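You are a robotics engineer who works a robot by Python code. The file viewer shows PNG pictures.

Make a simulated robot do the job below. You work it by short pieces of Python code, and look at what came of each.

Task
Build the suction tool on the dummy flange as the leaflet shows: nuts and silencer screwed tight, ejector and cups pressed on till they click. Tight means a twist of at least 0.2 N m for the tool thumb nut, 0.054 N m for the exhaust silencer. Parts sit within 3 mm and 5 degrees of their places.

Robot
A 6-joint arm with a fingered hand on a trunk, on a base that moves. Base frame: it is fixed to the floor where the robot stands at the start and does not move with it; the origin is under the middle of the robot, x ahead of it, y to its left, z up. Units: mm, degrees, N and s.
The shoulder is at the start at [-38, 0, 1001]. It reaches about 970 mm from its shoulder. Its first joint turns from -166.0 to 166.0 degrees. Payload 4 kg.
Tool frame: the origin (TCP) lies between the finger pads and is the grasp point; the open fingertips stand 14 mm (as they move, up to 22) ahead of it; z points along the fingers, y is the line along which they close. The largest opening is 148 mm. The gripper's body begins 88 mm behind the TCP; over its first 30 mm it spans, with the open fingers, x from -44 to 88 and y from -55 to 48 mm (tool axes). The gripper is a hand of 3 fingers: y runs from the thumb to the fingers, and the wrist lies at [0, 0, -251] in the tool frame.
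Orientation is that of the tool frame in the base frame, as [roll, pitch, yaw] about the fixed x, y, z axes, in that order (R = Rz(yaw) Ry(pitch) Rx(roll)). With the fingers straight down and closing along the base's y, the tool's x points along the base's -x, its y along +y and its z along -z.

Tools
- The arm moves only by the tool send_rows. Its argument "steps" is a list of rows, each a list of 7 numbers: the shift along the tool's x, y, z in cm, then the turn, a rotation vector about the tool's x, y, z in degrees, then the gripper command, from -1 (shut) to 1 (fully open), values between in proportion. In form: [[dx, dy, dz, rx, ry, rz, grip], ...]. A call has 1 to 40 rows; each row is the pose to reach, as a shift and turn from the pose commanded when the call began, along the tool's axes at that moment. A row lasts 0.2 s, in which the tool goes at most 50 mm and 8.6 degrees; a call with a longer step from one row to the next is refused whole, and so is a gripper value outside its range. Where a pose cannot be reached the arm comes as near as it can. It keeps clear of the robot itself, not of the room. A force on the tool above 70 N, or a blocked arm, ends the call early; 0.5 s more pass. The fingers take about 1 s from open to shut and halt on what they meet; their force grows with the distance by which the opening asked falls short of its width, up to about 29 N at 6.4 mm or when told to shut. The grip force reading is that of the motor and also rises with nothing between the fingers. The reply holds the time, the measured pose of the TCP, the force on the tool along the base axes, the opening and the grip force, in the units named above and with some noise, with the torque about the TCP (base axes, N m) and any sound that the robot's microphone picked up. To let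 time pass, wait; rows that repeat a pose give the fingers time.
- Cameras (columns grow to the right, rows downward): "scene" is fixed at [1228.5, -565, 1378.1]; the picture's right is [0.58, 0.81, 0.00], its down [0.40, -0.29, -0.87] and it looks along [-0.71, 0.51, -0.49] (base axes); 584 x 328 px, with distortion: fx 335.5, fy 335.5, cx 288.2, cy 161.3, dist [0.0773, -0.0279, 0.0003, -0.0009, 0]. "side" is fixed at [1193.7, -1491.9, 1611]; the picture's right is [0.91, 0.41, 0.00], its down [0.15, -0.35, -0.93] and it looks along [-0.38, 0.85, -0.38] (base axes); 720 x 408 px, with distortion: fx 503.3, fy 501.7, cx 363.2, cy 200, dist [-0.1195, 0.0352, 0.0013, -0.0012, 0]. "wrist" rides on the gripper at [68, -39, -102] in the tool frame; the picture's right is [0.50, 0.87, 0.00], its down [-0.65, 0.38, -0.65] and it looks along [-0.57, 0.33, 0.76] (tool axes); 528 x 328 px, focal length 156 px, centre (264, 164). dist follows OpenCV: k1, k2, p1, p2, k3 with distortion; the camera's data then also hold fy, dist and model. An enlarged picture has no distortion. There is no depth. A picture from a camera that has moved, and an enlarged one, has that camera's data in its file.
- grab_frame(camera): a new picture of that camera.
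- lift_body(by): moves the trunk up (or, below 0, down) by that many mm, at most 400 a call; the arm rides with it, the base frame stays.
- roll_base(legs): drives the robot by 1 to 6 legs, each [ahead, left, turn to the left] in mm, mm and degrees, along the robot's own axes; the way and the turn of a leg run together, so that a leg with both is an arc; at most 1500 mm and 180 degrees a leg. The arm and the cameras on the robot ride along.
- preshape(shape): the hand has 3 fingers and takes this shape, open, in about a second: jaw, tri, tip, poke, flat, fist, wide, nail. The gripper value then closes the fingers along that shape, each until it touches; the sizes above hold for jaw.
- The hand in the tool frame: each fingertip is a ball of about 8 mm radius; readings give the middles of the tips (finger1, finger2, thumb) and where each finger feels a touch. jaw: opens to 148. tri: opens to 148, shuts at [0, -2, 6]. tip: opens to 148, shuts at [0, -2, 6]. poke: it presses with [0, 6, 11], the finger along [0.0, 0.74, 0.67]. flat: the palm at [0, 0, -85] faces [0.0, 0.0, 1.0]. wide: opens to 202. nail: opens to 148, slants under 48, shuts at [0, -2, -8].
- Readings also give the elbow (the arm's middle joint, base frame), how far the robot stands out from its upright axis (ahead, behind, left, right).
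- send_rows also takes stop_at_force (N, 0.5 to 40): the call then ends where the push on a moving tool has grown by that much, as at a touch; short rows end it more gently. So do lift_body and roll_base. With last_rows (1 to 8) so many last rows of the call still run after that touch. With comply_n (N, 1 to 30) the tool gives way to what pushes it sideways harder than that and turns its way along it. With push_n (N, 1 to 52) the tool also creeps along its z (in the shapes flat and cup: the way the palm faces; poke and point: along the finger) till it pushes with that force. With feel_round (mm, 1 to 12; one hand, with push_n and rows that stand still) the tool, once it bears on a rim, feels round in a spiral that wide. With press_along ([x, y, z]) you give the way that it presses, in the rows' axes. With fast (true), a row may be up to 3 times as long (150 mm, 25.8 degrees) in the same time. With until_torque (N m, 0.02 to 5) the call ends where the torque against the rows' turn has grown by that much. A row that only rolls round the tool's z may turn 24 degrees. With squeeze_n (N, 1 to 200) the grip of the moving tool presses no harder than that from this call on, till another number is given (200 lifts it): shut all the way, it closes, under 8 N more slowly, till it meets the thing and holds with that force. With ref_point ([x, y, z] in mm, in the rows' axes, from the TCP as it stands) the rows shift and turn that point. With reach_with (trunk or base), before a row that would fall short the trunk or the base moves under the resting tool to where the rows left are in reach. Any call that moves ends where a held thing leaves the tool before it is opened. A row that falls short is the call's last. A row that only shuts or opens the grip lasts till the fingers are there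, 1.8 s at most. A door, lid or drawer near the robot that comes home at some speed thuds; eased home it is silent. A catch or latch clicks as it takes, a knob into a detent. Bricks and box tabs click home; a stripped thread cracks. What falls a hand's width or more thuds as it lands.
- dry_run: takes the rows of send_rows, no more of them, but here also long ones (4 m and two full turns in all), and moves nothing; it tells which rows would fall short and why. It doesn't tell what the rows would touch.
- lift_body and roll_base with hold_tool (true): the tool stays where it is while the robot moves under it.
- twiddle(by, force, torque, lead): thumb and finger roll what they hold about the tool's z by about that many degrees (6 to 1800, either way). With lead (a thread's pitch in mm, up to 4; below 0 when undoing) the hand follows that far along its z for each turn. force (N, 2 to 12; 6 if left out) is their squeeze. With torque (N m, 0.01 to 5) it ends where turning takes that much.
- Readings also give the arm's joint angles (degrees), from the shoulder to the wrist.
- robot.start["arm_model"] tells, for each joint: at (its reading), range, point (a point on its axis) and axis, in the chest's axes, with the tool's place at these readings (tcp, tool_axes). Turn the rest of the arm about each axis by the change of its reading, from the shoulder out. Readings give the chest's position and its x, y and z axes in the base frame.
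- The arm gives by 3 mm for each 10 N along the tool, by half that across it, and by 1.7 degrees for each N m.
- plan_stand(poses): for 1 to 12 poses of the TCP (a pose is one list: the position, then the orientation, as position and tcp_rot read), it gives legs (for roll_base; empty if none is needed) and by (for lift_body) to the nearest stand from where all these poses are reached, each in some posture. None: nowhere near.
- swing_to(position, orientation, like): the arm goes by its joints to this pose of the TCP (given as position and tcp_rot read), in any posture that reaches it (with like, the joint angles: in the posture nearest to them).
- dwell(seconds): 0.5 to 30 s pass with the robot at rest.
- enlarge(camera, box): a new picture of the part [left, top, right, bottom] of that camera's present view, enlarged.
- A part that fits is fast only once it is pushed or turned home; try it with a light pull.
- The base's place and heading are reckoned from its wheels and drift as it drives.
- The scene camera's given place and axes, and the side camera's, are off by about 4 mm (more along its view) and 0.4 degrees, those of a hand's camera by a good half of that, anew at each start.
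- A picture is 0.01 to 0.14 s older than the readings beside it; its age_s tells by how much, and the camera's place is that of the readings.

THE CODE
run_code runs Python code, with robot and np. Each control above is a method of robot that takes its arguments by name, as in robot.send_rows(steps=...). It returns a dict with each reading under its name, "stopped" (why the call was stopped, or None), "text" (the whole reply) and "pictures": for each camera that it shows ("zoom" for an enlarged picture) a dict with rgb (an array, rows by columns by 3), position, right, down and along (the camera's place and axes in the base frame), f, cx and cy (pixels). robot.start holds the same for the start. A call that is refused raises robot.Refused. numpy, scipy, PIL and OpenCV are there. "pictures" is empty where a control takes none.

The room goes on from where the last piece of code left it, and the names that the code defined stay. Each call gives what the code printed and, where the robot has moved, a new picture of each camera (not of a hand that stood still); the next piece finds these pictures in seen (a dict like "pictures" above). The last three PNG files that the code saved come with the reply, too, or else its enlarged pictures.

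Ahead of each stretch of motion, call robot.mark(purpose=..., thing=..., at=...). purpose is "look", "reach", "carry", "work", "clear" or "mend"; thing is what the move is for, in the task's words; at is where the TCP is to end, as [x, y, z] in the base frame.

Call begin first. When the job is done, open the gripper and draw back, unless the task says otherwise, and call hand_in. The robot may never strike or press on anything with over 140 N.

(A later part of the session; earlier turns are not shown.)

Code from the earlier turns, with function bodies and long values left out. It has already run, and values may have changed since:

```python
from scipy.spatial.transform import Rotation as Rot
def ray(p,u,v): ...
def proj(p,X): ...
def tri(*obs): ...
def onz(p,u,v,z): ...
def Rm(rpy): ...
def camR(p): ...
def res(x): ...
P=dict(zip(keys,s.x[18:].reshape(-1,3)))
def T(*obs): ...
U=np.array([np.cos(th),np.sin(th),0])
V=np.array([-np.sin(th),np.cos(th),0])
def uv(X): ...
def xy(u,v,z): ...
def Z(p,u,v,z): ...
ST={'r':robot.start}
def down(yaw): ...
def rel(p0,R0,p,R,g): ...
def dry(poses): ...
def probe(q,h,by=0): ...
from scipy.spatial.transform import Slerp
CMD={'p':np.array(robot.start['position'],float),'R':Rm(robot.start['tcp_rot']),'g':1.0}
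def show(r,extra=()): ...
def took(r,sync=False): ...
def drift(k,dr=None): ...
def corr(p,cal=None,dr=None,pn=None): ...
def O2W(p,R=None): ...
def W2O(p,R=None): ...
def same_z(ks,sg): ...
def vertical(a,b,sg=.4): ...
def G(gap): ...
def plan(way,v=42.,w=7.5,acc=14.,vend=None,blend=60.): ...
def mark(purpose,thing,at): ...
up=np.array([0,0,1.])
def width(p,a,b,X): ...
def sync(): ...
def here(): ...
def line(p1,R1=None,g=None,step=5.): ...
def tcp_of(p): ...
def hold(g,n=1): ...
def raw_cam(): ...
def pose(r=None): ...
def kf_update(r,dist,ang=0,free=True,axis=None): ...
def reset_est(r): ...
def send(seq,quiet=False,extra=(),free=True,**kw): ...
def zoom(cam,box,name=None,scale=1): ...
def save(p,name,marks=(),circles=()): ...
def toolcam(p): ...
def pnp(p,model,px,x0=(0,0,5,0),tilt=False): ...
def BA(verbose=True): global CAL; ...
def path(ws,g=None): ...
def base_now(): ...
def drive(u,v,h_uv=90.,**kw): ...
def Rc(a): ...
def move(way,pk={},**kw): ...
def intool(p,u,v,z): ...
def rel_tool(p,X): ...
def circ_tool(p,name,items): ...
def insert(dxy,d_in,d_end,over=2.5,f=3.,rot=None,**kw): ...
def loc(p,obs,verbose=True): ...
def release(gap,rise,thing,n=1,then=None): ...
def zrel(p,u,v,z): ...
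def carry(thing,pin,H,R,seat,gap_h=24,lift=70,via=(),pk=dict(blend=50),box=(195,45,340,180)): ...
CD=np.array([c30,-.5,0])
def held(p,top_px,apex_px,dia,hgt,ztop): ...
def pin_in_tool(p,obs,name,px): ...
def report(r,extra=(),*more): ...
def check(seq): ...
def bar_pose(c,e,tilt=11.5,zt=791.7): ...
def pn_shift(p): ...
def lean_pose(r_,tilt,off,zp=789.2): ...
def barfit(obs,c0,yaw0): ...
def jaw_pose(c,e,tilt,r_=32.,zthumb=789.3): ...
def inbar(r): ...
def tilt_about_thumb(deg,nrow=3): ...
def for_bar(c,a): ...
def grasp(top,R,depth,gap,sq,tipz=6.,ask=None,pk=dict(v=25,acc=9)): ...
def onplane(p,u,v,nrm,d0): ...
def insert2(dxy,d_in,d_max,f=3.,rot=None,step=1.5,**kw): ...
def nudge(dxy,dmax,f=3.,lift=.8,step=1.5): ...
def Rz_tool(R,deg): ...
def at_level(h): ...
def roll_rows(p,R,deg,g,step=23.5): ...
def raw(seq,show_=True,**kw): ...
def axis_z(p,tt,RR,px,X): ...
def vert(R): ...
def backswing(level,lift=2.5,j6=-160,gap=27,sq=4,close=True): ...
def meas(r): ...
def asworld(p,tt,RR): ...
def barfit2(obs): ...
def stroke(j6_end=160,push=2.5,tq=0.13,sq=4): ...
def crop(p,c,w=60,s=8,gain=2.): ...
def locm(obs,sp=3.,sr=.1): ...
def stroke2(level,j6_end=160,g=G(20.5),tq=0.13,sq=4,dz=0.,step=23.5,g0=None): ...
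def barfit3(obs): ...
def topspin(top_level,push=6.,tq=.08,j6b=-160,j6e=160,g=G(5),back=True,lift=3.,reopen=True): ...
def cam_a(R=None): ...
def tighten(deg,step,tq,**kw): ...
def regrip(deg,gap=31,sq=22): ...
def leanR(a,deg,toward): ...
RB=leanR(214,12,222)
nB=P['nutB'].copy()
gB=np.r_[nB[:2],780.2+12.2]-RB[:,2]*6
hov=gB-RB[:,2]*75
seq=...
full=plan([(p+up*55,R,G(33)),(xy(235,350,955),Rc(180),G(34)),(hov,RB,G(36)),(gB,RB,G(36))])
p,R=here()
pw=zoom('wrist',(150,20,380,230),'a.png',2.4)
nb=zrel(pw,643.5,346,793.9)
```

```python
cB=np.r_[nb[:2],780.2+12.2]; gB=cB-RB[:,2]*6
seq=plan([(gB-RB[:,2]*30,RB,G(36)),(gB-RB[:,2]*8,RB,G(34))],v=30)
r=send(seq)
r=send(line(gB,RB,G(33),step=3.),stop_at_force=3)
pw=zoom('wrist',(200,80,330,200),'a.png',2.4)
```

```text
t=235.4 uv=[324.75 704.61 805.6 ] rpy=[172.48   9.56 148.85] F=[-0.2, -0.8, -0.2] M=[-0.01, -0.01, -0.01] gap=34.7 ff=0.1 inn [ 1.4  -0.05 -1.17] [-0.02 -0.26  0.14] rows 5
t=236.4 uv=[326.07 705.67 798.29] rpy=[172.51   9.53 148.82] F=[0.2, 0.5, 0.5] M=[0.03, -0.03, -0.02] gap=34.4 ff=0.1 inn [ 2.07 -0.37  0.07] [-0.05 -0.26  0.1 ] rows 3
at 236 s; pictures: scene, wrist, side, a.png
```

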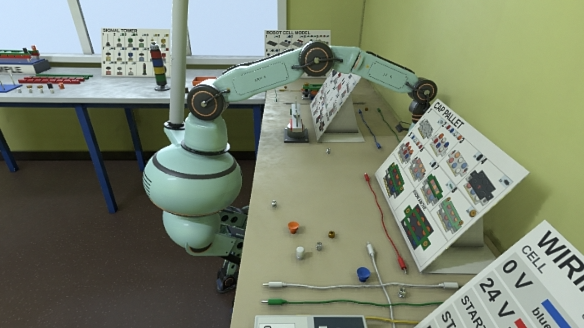

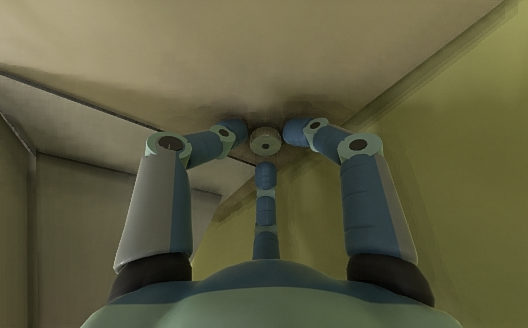

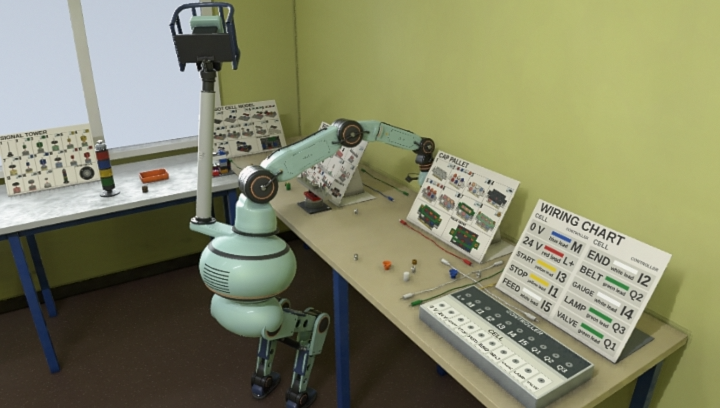

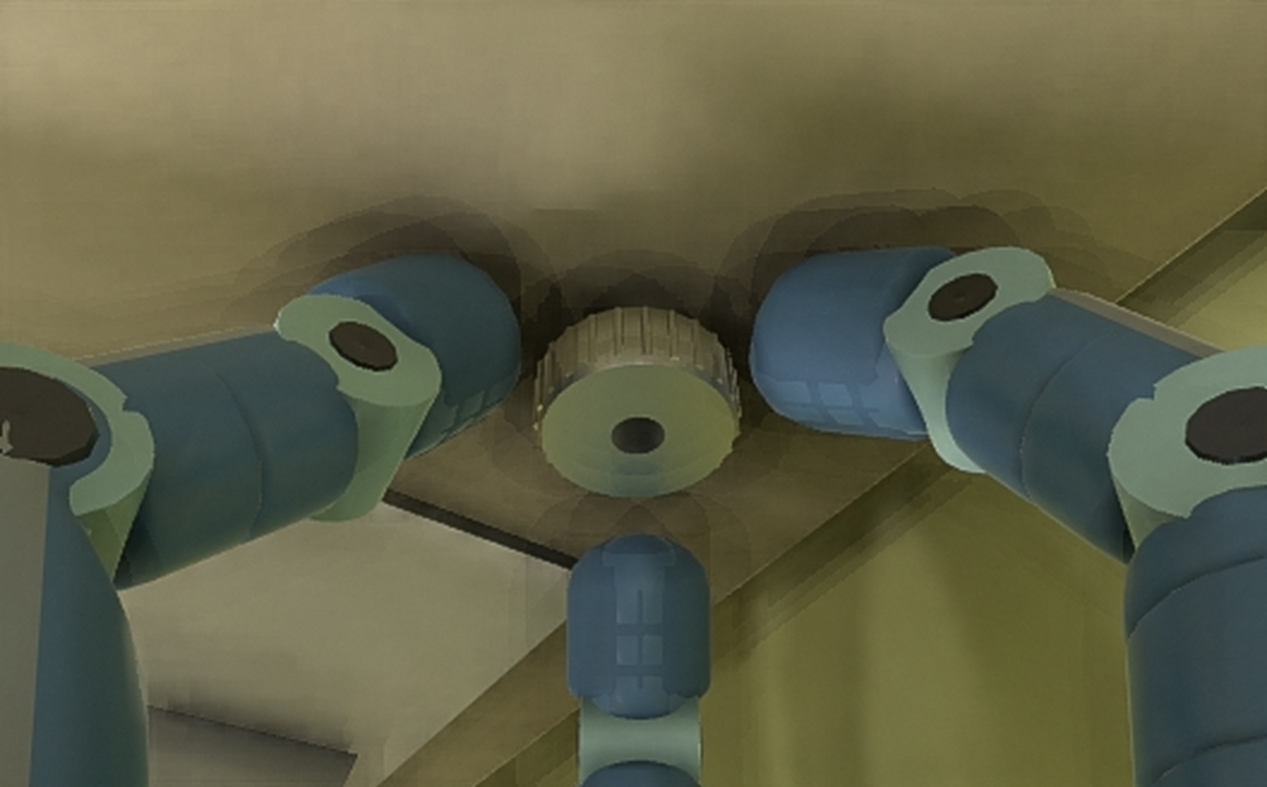

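```python
p,R=here(); e=xy(283,665,780.2+10.8+6); Re=Rc(214)
mark('reach','tool thumb nut',e)
sl=Slerp([0,1],Rot.from_matrix([R,Re])); fr=np.array([0,.03,.1,.22,.38,.56,.73,.87,.96,1.,1.])
ws=[(p+(e-p)*f,sl([min(1,f*1.1)]).as_matrix()[0]) for f in fr]
seq=path(ws,G(27.5)); print(check(seq))
r=send(seq,extra=('fingertips',))
pw=zoom('wrist',(200,80,330,200),'a.png',2.4)
```

```text
every row is in reach
t=238.7 uv=[296.9  678.45 796.53] rpy=[178.01   2.28 149.6 ] F=[-0.3, -0.4, -0.5] M=[-0.01, -0.02, 0.0] gap=28.6 ff=0.1 inn [ 0.41  0.2  -0.37] [ 0.05  0.1  -0.  ] rows 11
    STOP stopped in row 9: the held thing left the tool; the commanded pose is now the measured one
    fingertips : [[19.0, 11.2, 5.9], [-20.0, 11.1, 5.8], [0.2, -22.2, 6.2]]
at 239 s; pictures: scene, wrist, side, a.png
```

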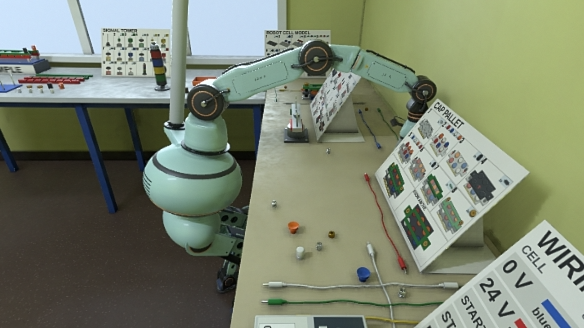

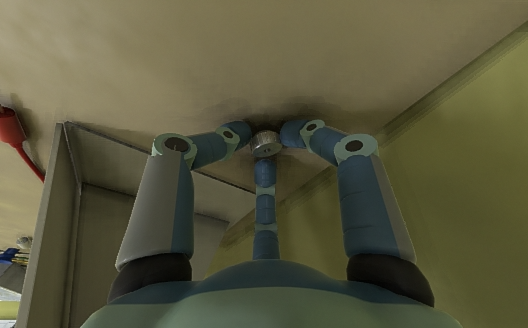

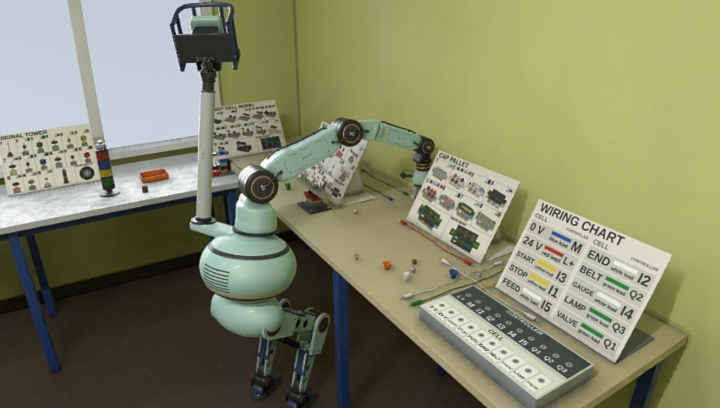

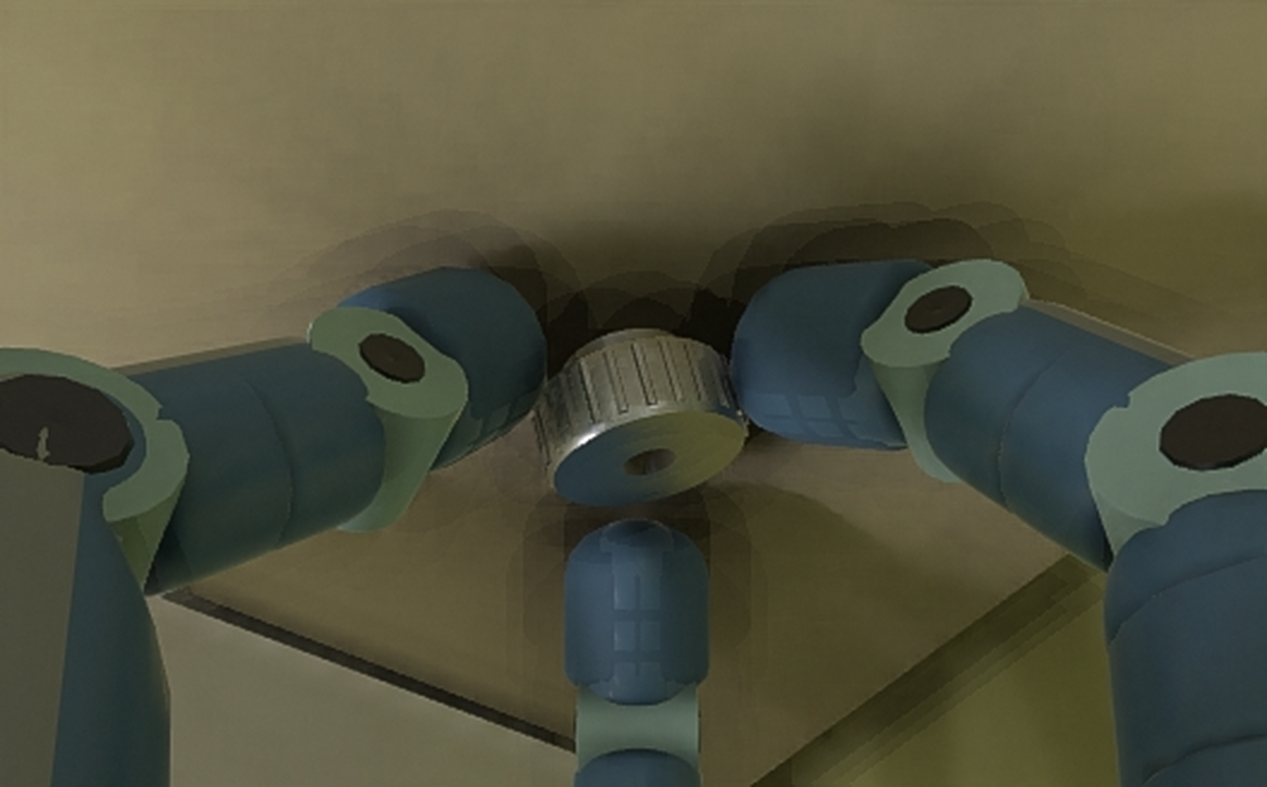

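```python
pw=zoom('wrist',(235,115,295,170),'a.png',2.4)
print(ST['r']['text'])
```

```text
time_s: 238.7
position: [623.4, 396.0, 796.9]
tcp_rot: [178.0, 2.4, 149.9]
ft_force: [-0.3, -0.4, -0.5]
moment: [-0.01, -0.02, 0.0]
finger_gap: 28.6
finger_force: 0.1
shape: tip
fingertips: [[19.0, 11.2, 5.9], [-20.0, 11.1, 5.8], [0.2, -22.2, 6.2]]
joint angles: [33.5, 52.7, 0.0, 49.7, 4.5, 65.9, -10.2]
elbow: [392.9, 138.2, 1141.8]
joints allow a turn about the tool's z of: [180.0, -160.0]
trunk travel left (down, up): [-150.0, 167.0]
robot x, y, heading: [193.0, -105.4, 84.7]
stands out: [599.0, 316.0, 392.0, 443.0]
chest position: [183.3, -171.5, 1006.5]
chest axes: [[0.0963, 0.9758, -0.1961], [-0.9952, 0.0982, 0.0], [0.0193, 0.1951, 0.9806]]
stops so far: 1
stopped in row 9: the held thing left the tool; the commanded pose is now the measured one
at 239 s; pictures: a.png
```

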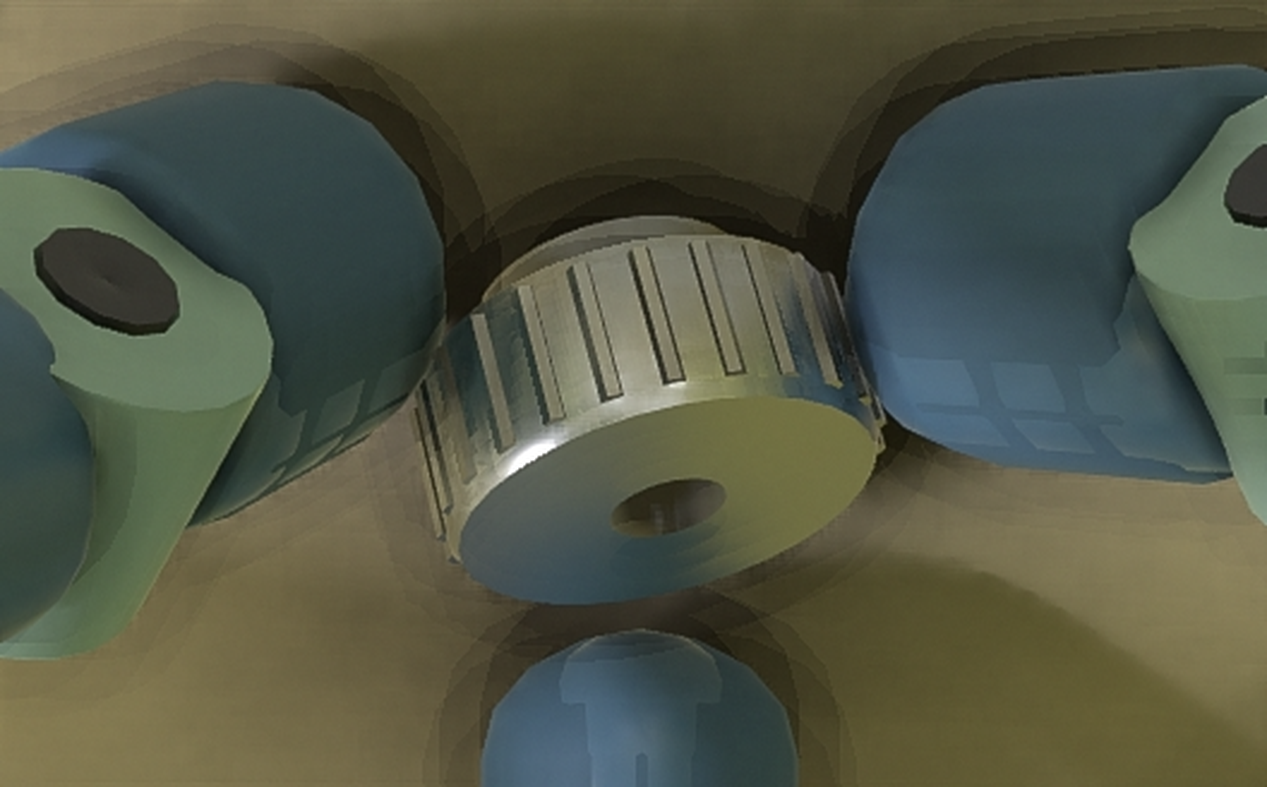

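```python
p,R=here(); e=np.r_[p[:2],780.2+10.8+6]+(-U*2-V*2); 
mark('mend','tool thumb nut',e)
sl=Slerp([0,1],Rot.from_matrix([R,Re]))
seq=path([(p+(e-p)*f,sl([f]).as_matrix()[0]) for f in (.3,.7,1.,1.)],G(37))
r=send(seq,extra=('fingertips',))
pw=zoom('wrist',(200,80,330,200),'a.png',2.4)
ps=zoom('side',(380,110,480,190),'b.png',1.6)
```

```text
t=239.8 uv=[294.81 676.47 797.77] rpy=[180.     0.04 149.27] F=[-0.2, -0.4, 0.6] M=[0.06, 0.0, 0.01] gap=37.3 ff=0.1 inn [-0.13  0.12  1.54] [-0.03 -0.06 -0.26] rows 4
    fingertips : [[22.2, 12.9, 5.8], [-22.9, 12.8, 6.0], [0.3, -26.4, 6.0]]
at 240 s; pictures: scene, wrist, side, a.png, b.png
```

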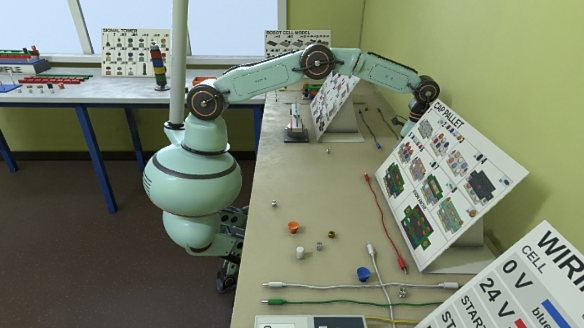

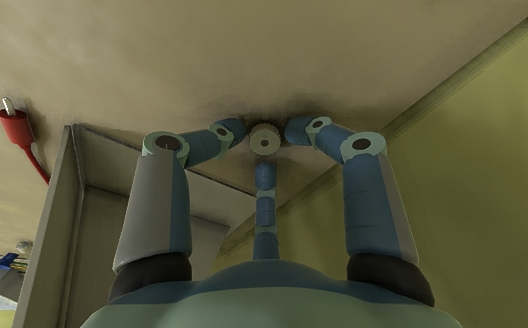

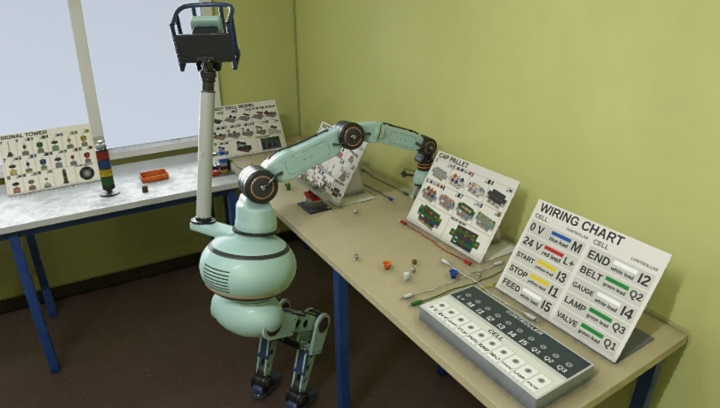

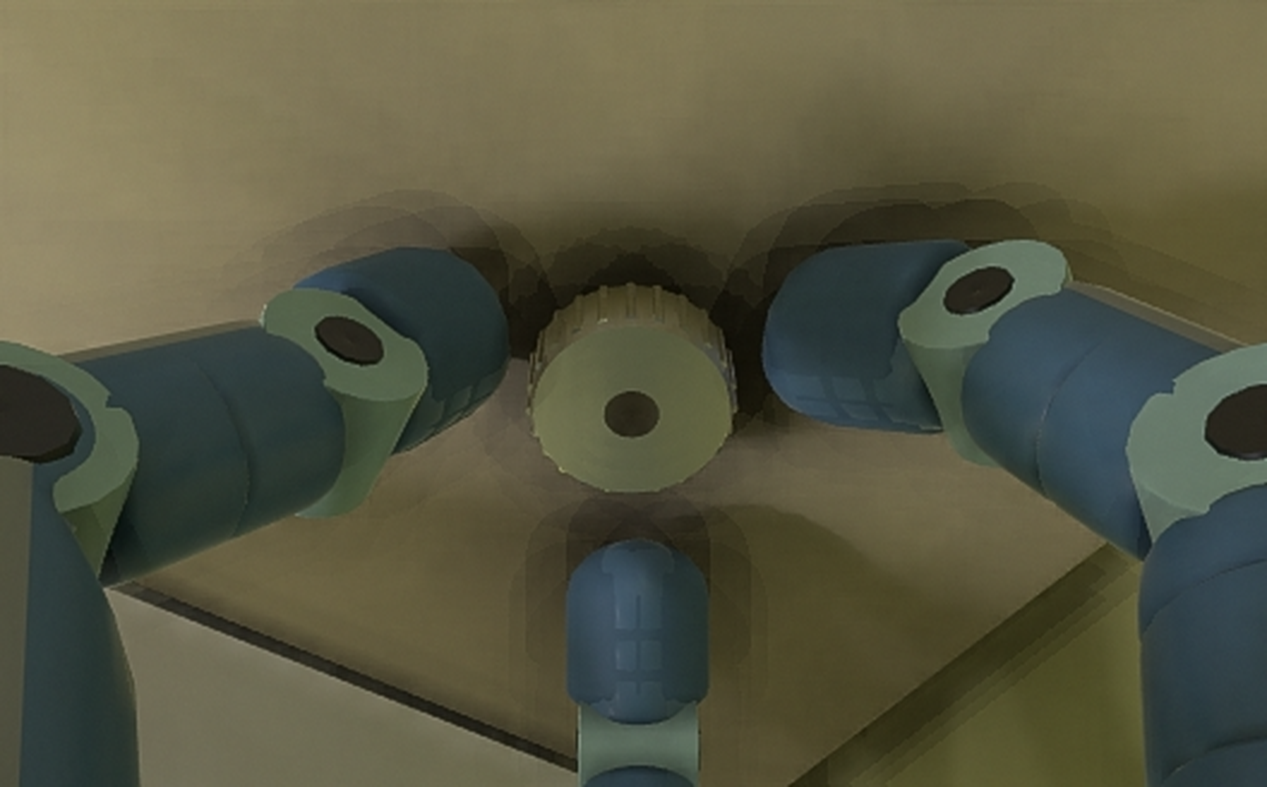

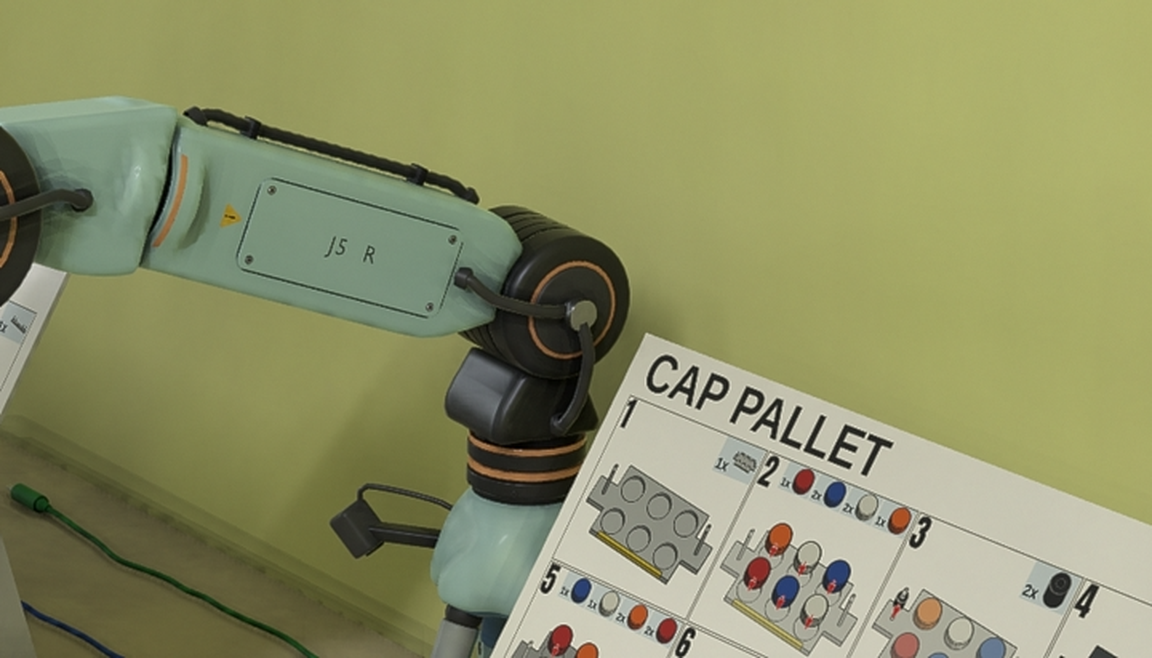

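```python
d=intool(pw,632,414,3.8); print(d)
p,R=here(); gp=p+R@np.r_[d[:2],0]; gp[2]=780.2+6+10.2
mark('reach','tool thumb nut',gp)
seq=path([(gp,Re)],G(31))+path([(gp,Re)]*2,-1.)
r=send(seq,extra=('fingertips',),squeeze_n=7)
pw=zoom('wrist',(200,80,330,200),'a.png',2.4)
```

```text
[ 4.57 -3.56  3.8 ]
t=241.1 uv=[290.7  672.52 796.66] rpy=[-180.      0.01  149.48] F=[0.5, 0.3, 0.8] M=[0.0, 0.02, -0.02] gap=21.3 ff=5.0 inn [ 0.35 -0.55  0.77] [-0.01 -0.02  0.22] rows 3
    mean force : [0.13, 0.48, 0.73]
    fingertips : [[17.2, 9.0, 6.6], [-14.9, 8.6, 6.5], [0.0, -17.5, 6.1]]
    touch : [[10.5, 7.7, 6.2], [-9.8, 6.3, 5.8], [-0.1, -11.8, 6.4]]
at 241 s; pictures: scene, wrist, side, a.png
```

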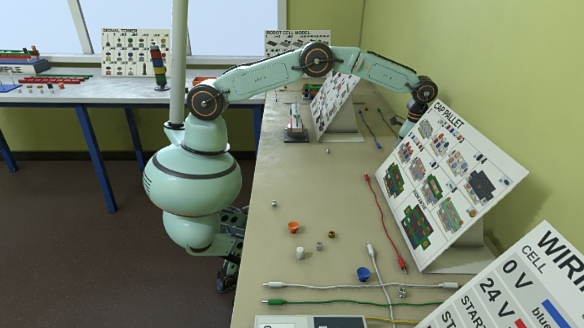

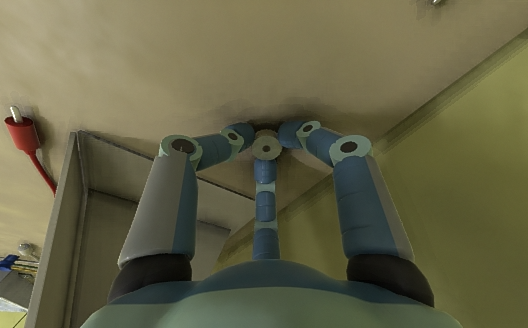

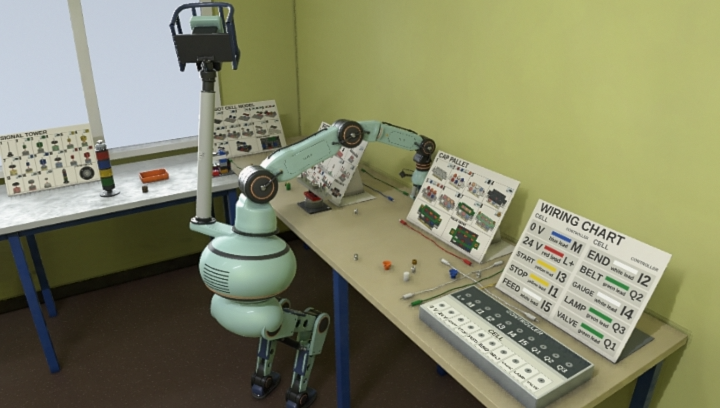

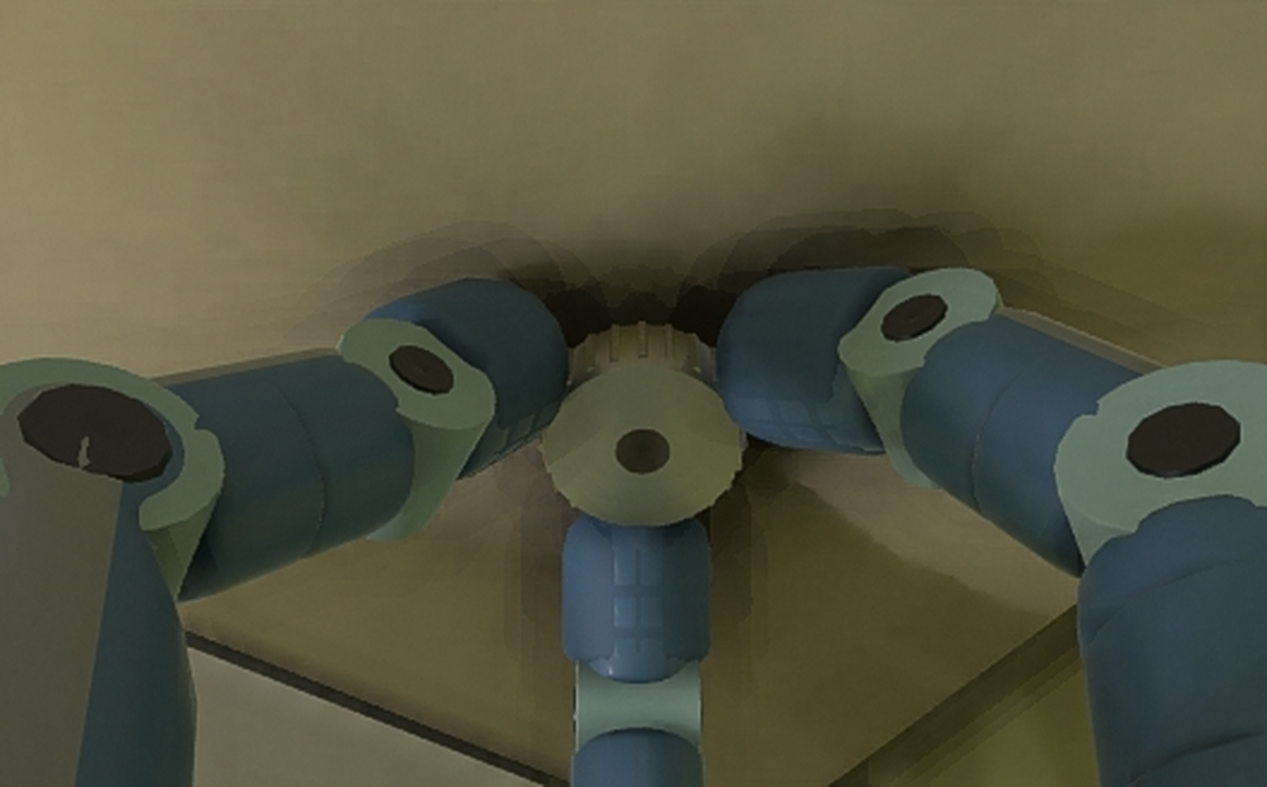

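```python
H=16.5
p,R=here(); pin=P['studLtop']; tp=pin+up*(H+22); RL=Rc(37)
mark('carry','tool thumb nut',np.r_[pin[:2],877.3+H])
way=[(p+up*45-V*15-U*8,R,None),(xy(262,500,905),Rc(180),None),(xy(215,325,965),Rc(120),None),(tp+up*40+U*5,Rc(48),None),(tp,RL,None)]
seq=plan(way,blend=60); seq+=[seq[-1]]*2; print(len(seq),check(seq))
if len(seq)<=40:
    r=send(seq,extra=('fingertips','joint angles'))
    pw=zoom('wrist',(195,45,340,180),'a.png',2.4); pw3=zoom('wrist',(130,0,410,210),'b.png',2.4)
```

```text
31 would fall short: row 24, 25, 26, 27, 28, 29, 30, 31 (row 24: joint 6 at its end (1 is at the shoulder); short by 17.0 mm and 7.0 degrees; another posture of the arm reaches the last pose; with reach_with the robot looks for a place from which the rows are in reach)
t=246.1 uv=[ 75.97 293.56 961.42] rpy=[-179.97   -0.21    0.54] F=[-0.4, -0.1, -0.7] M=[-0.01, 0.0, -0.05] gap=22.7 ff=4.8 inn [ 43.7  -18.77  38.72] [-0.02 -0.21 28.22] rows 31
    fingertips : [[16.2, 10.0, 5.3], [-14.9, 8.6, 6.5], [-0.2, -17.5, 5.1]]
    touch : [[11.3, 7.2, 4.9], [-10.1, 7.1, 6.5], [-0.2, -11.9, 5.5]]
    joint angles : [0.8, -11.1, 0.0, 123.7, 0.0, 56.2, 172.7]
    out of reach, approached as far as the arm can : row 24 (row 24: joint 6 at its end (1 is at the shoulder); short by 18.0 mm and 7.0 degrees)
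at 246 s; pictures: scene, wrist, side, a.png, b.png
```

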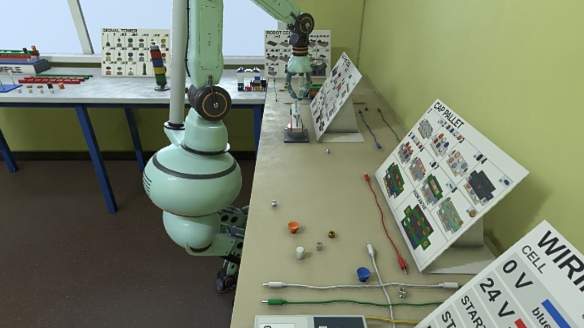

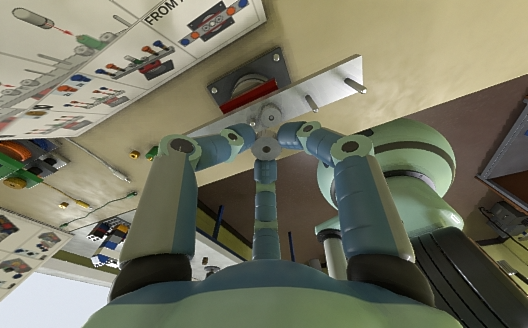

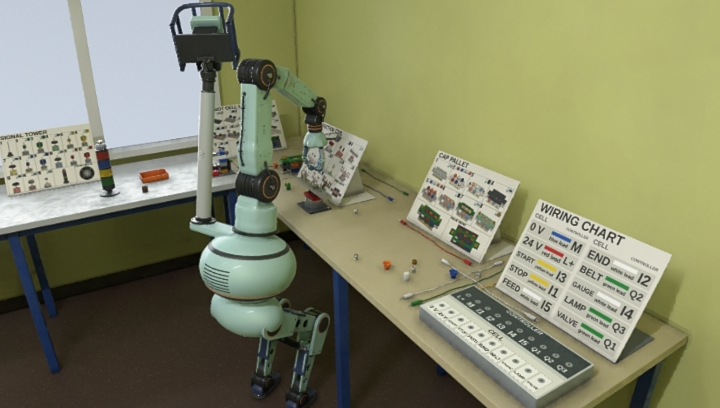

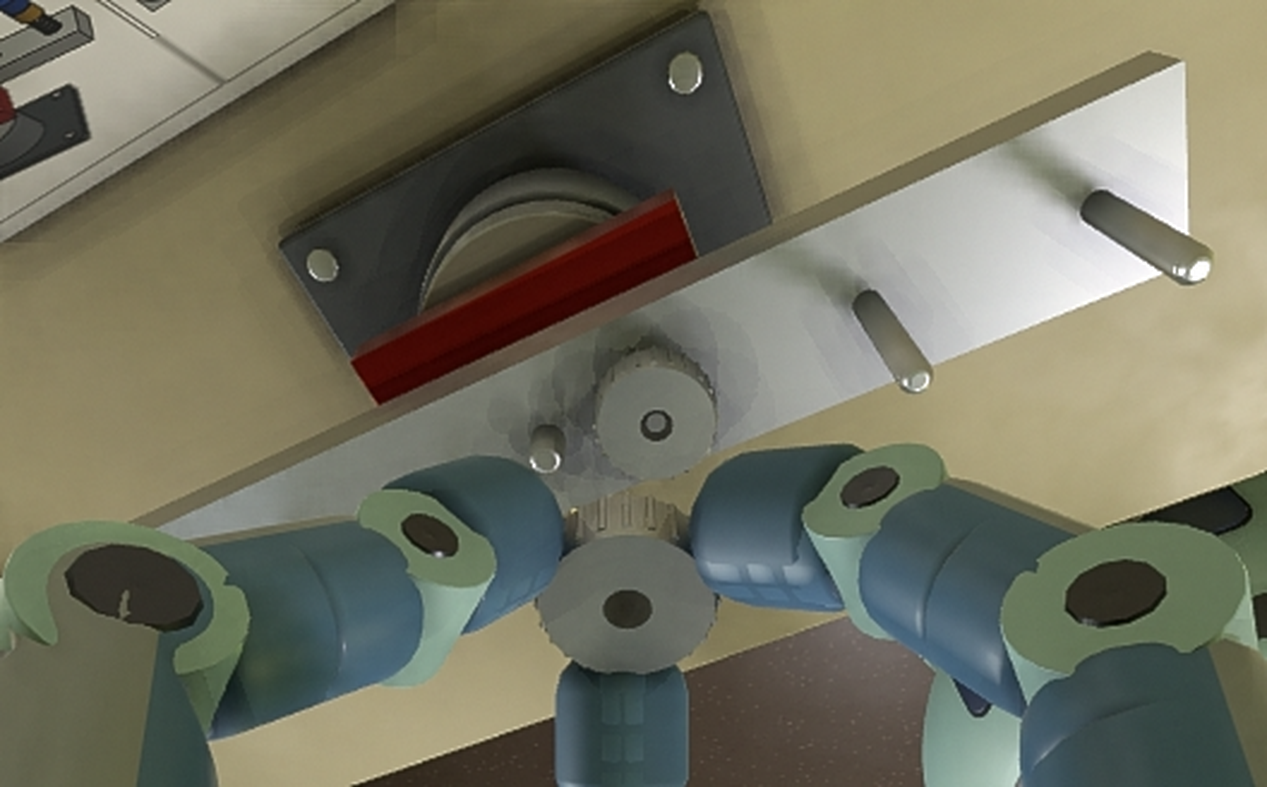

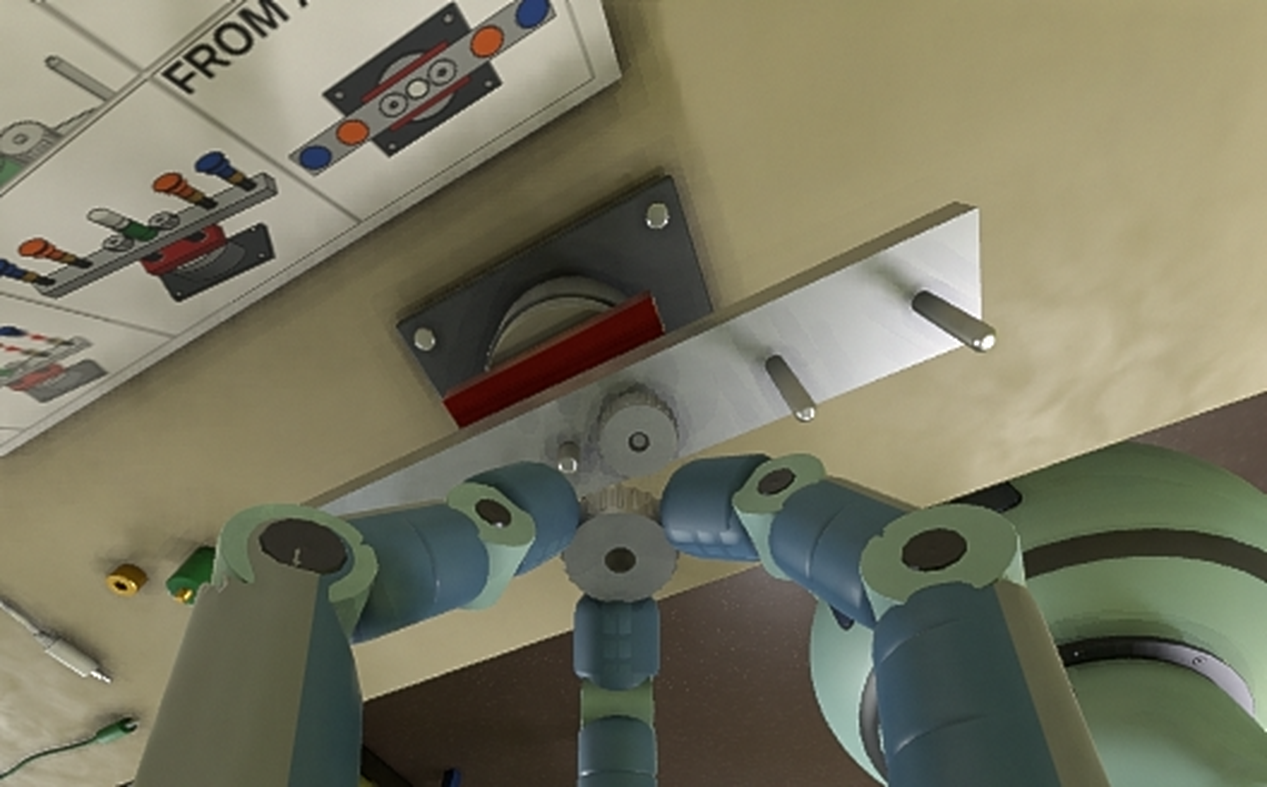

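```python
reset_est(ST['r'])
t,R=locm([(pw,{'boltFL':(322,265),'boltFR':(685,74),'studRtop':(655,423)})],sr=np.array([.15,.15,.6]))
x=barfit3([(asworld(pw,t,R),{'s1':(1199,268),'s1b':(1098,207),'s2':(917,380),'s2b':(868,303),'nip':(544,461),'cmR':(1185,63)})])
p,R=here(); RL=Rc(90)
r=move([(tp+up*25+U*3,Rc(86),None),(tp,RL,None)],pk=dict(blend=20,v=25),extra=('joint angles',))
r=send(hold(-1.,1))
pw=zoom('wrist',(195,45,340,180),'a.png',2.4); pw3=zoom('wrist',(130,0,410,210),'b.png',2.4)
```

```text
loc [ 79.16 293.   962.57] true-est [ 2.3  -2.27  1.16] rot [-0.01  0.13 -0.2 ] res [ 0.2  1.   0.5 -0.7 -0.5 -0.1]
bar centre-studs [1.52 0.44] z 873.67 yaw -0.48 rms 1.95 ends v [np.float64(2.0), np.float64(-1.1)]
t=247.6 uv=[ 31.74 284.64 924.61] rpy=[180.     0.45  25.13] F=[1.1, -0.5, -0.6] M=[-0.01, 0.0, 0.04] gap=22.7 ff=5.1 inn [ 0.57 -0.8   0.56] [-0.2   0.41 -0.27] rows 6
    touch : [[11.3, 6.9, 5.6], [-9.8, 6.6, 5.5], [-0.4, -11.9, 4.7]]
    joint angles : [-6.8, -5.5, 0.0, 124.3, -1.2, 50.2, 156.4]
t=247.9 uv=[ 31.95 284.55 924.81] rpy=[-179.99    0.46   25.09] F=[0.2, -0.1, -0.1] M=[-0.01, 0.0, 0.04] gap=22.7 ff=5.1 inn [ 0.36 -0.57  0.56] [ 0.02  0.02 -0.08] rows 1
    mean force : [0.18, 0.2, -0.47]
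    touch : [[11.3, 6.6, 5.3], [-9.8, 6.5, 6.2], [0.1, -12.5, 6.1]]
at 248 s; pictures: scene, wrist, side, a.png, b.png
```

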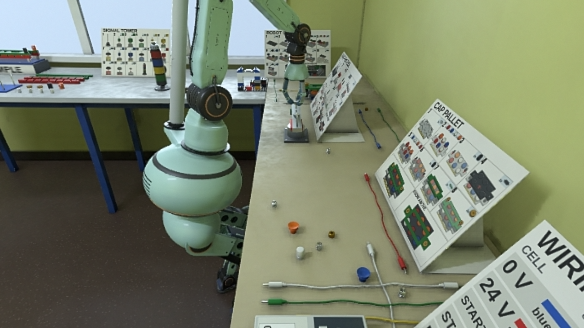

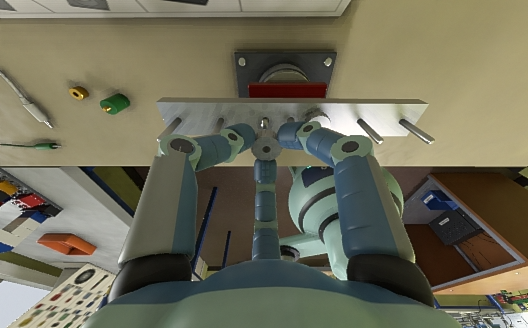

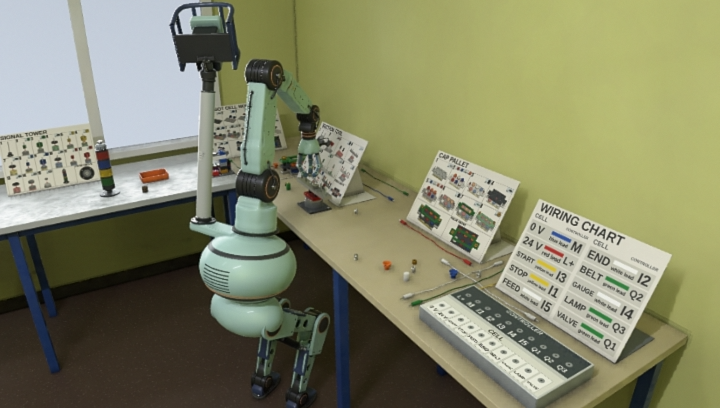

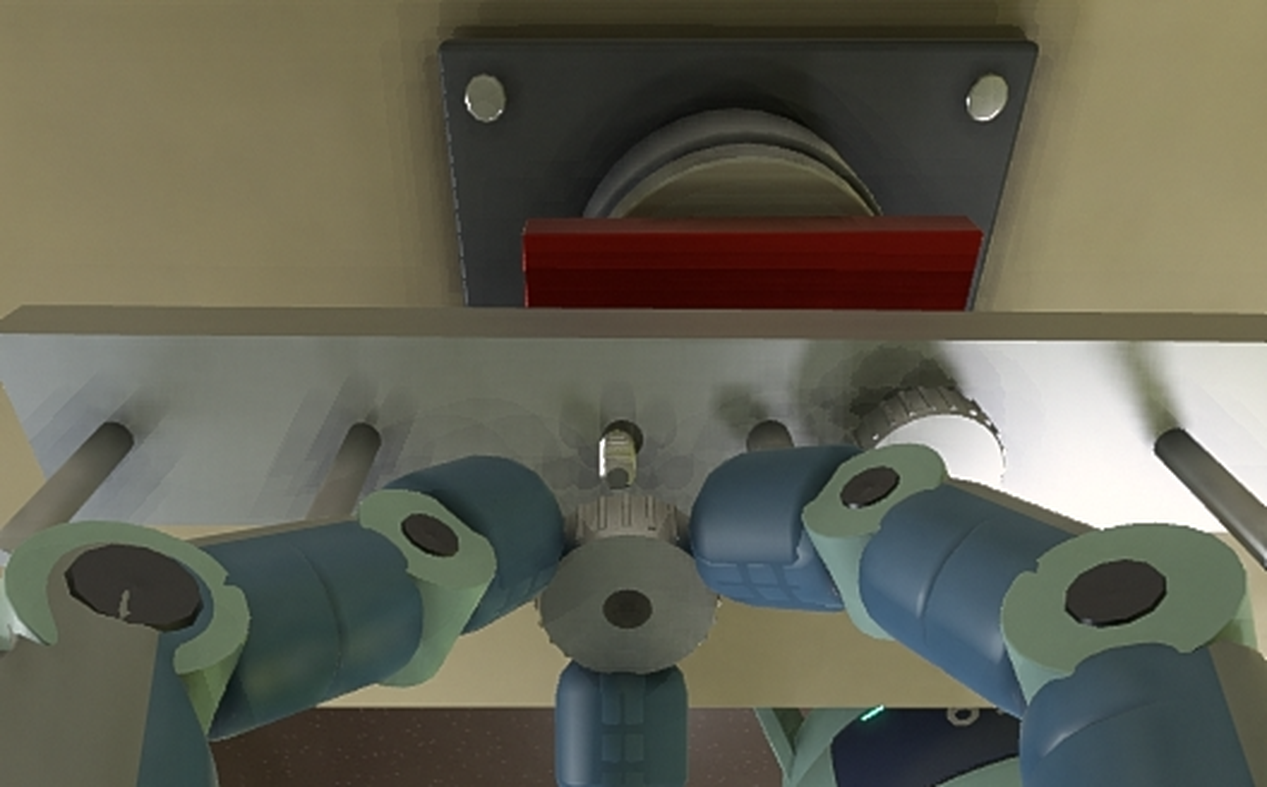

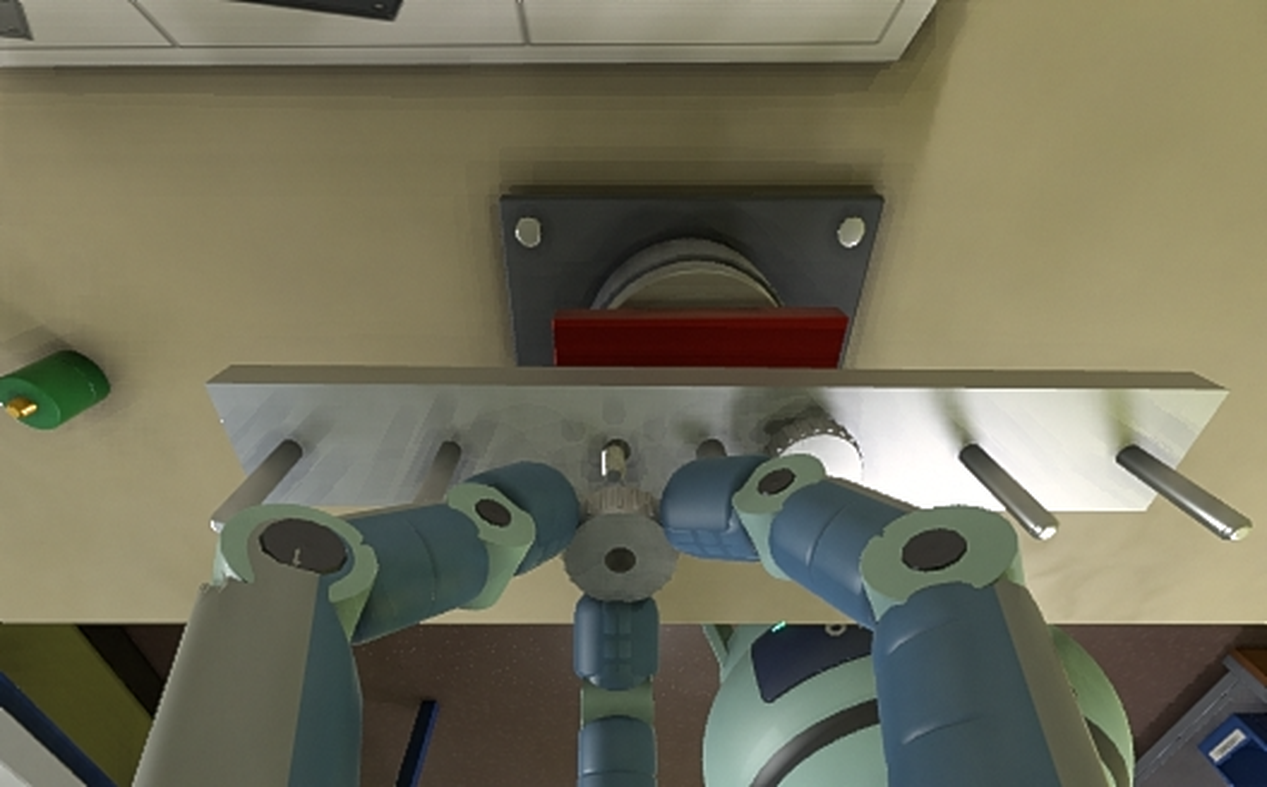

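```python
t,R=locm([(pw,{'boltFL':(485,98),'boltFR':(987,98),'studLtop':(618,477)})],sr=np.array([.2,.2,.6]))
a=R.T@(P['studLtop']-t); b=intool(pw,618,477,a[2]); print('pin',a,b)
x=barfit3([(asworld(pw3,t,R),{'cmR':(1229,390),'cmL':(207,383),'s1':(1240,531),'s2':(1047,531),'s1b':(1128,458),'s2b':(972,456),'s4b':(289,450),'s3b':(449,451)})])
for zt in (1.,2.,3.): print(zt,intool(pw,627,608,zt),np.linalg.norm(intool(pw,539,606,zt)-intool(pw,715,606,zt)))
print('rim lower edge',intool(pw,626,491,2+9.5)-CD*12.3, CD)
pz=zoom('wrist',(240,110,290,165),'a.png',2.4)
```

```text
loc [ 31.89 284.05 925.59] true-est [-0.33 -0.37  0.78] rot [-0.04 -0.    0.04] res [-0.2  0.1  0.2  0.1  0.  -0.1]
pin [ 0.67 -0.95 39.77] [ 0.64 -0.94 39.77]
bar centre-studs [-16.1   -2.08] z 858.91 yaw -5.73 rms 215.35 ends v [np.float64(10.0), np.float64(-14.2)]
1.0 [ 1.77 -0.48  1.  ] 23.940035023488246
2.0 [ 1.16 -0.1   2.  ] 24.177218317114676
3.0 [0.55 0.28 3.  ] 24.414401610741123
rim lower edge [ 1.46 -0.41 11.5 ] [ 0.87 -0.5   0.  ]
at 248 s; pictures: a.png
```

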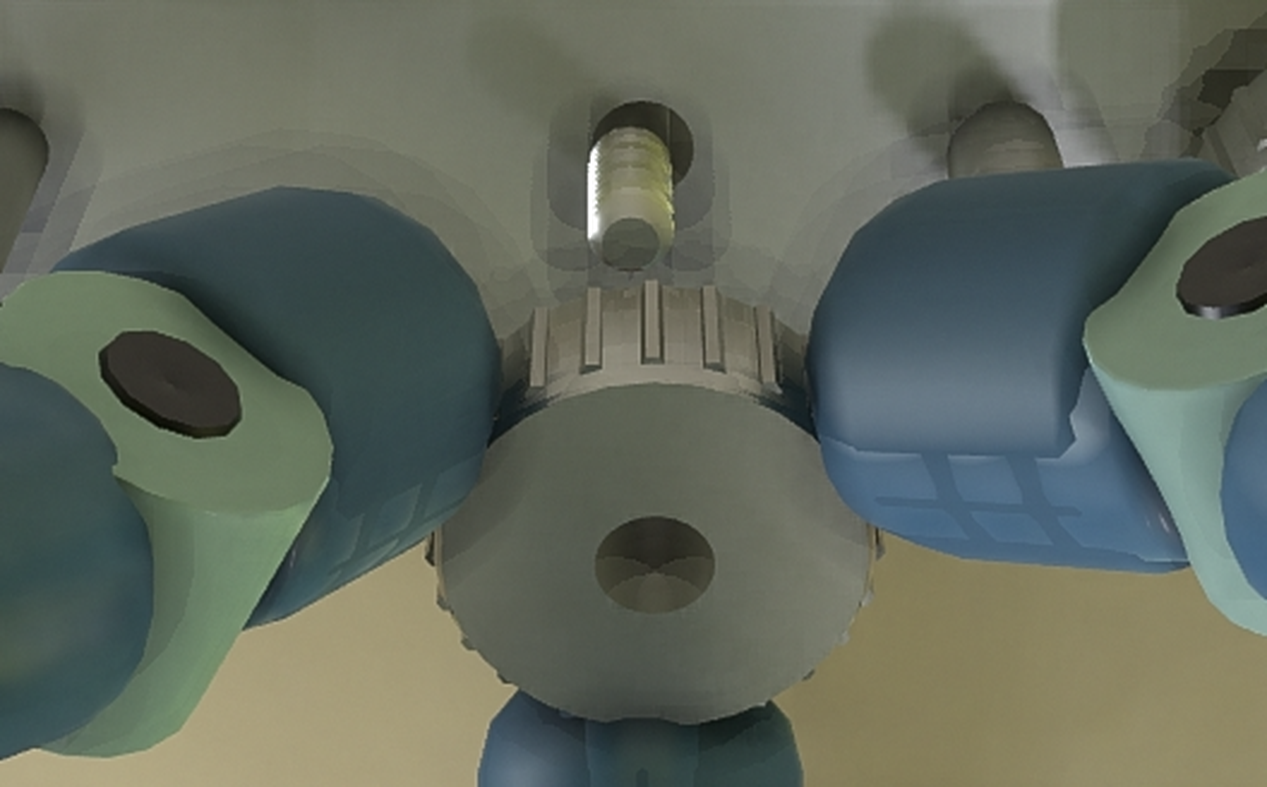

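```python
r=insert2((-0.5,-0.7),23.5,36,f=3.,rot=vert(CMD['R']))
pz=zoom('wrist',(225,105,305,175),'a.png',2.4)
```

```text
t=251.2 uv=[ 31.11 284.36 894.03] rpy=[-179.89    0.01   25.07] F=[-1.7, 0.3, -0.5] M=[0.01, 0.01, 0.0] gap=21.1 ff=5.7 inn [-0.18 -0.36  5.22] [ 0.25  0.16 -0.05]
    STOP stopped in row 14: the force on the tool changed by as much as was asked; the commanded po
    fingertips : [[15.7, 9.0, 5.9], [-14.9, 8.6, 6.5], [0.3, -18.2, 5.3]]
    touch : [[10.3, 7.2, 6.2], [-10.4, 6.1, 5.8], [0.0, -13.5, 6.1]]
    went down 30.8 tip of pin at 23.5
at 251 s; pictures: scene, wrist, side, a.png
```

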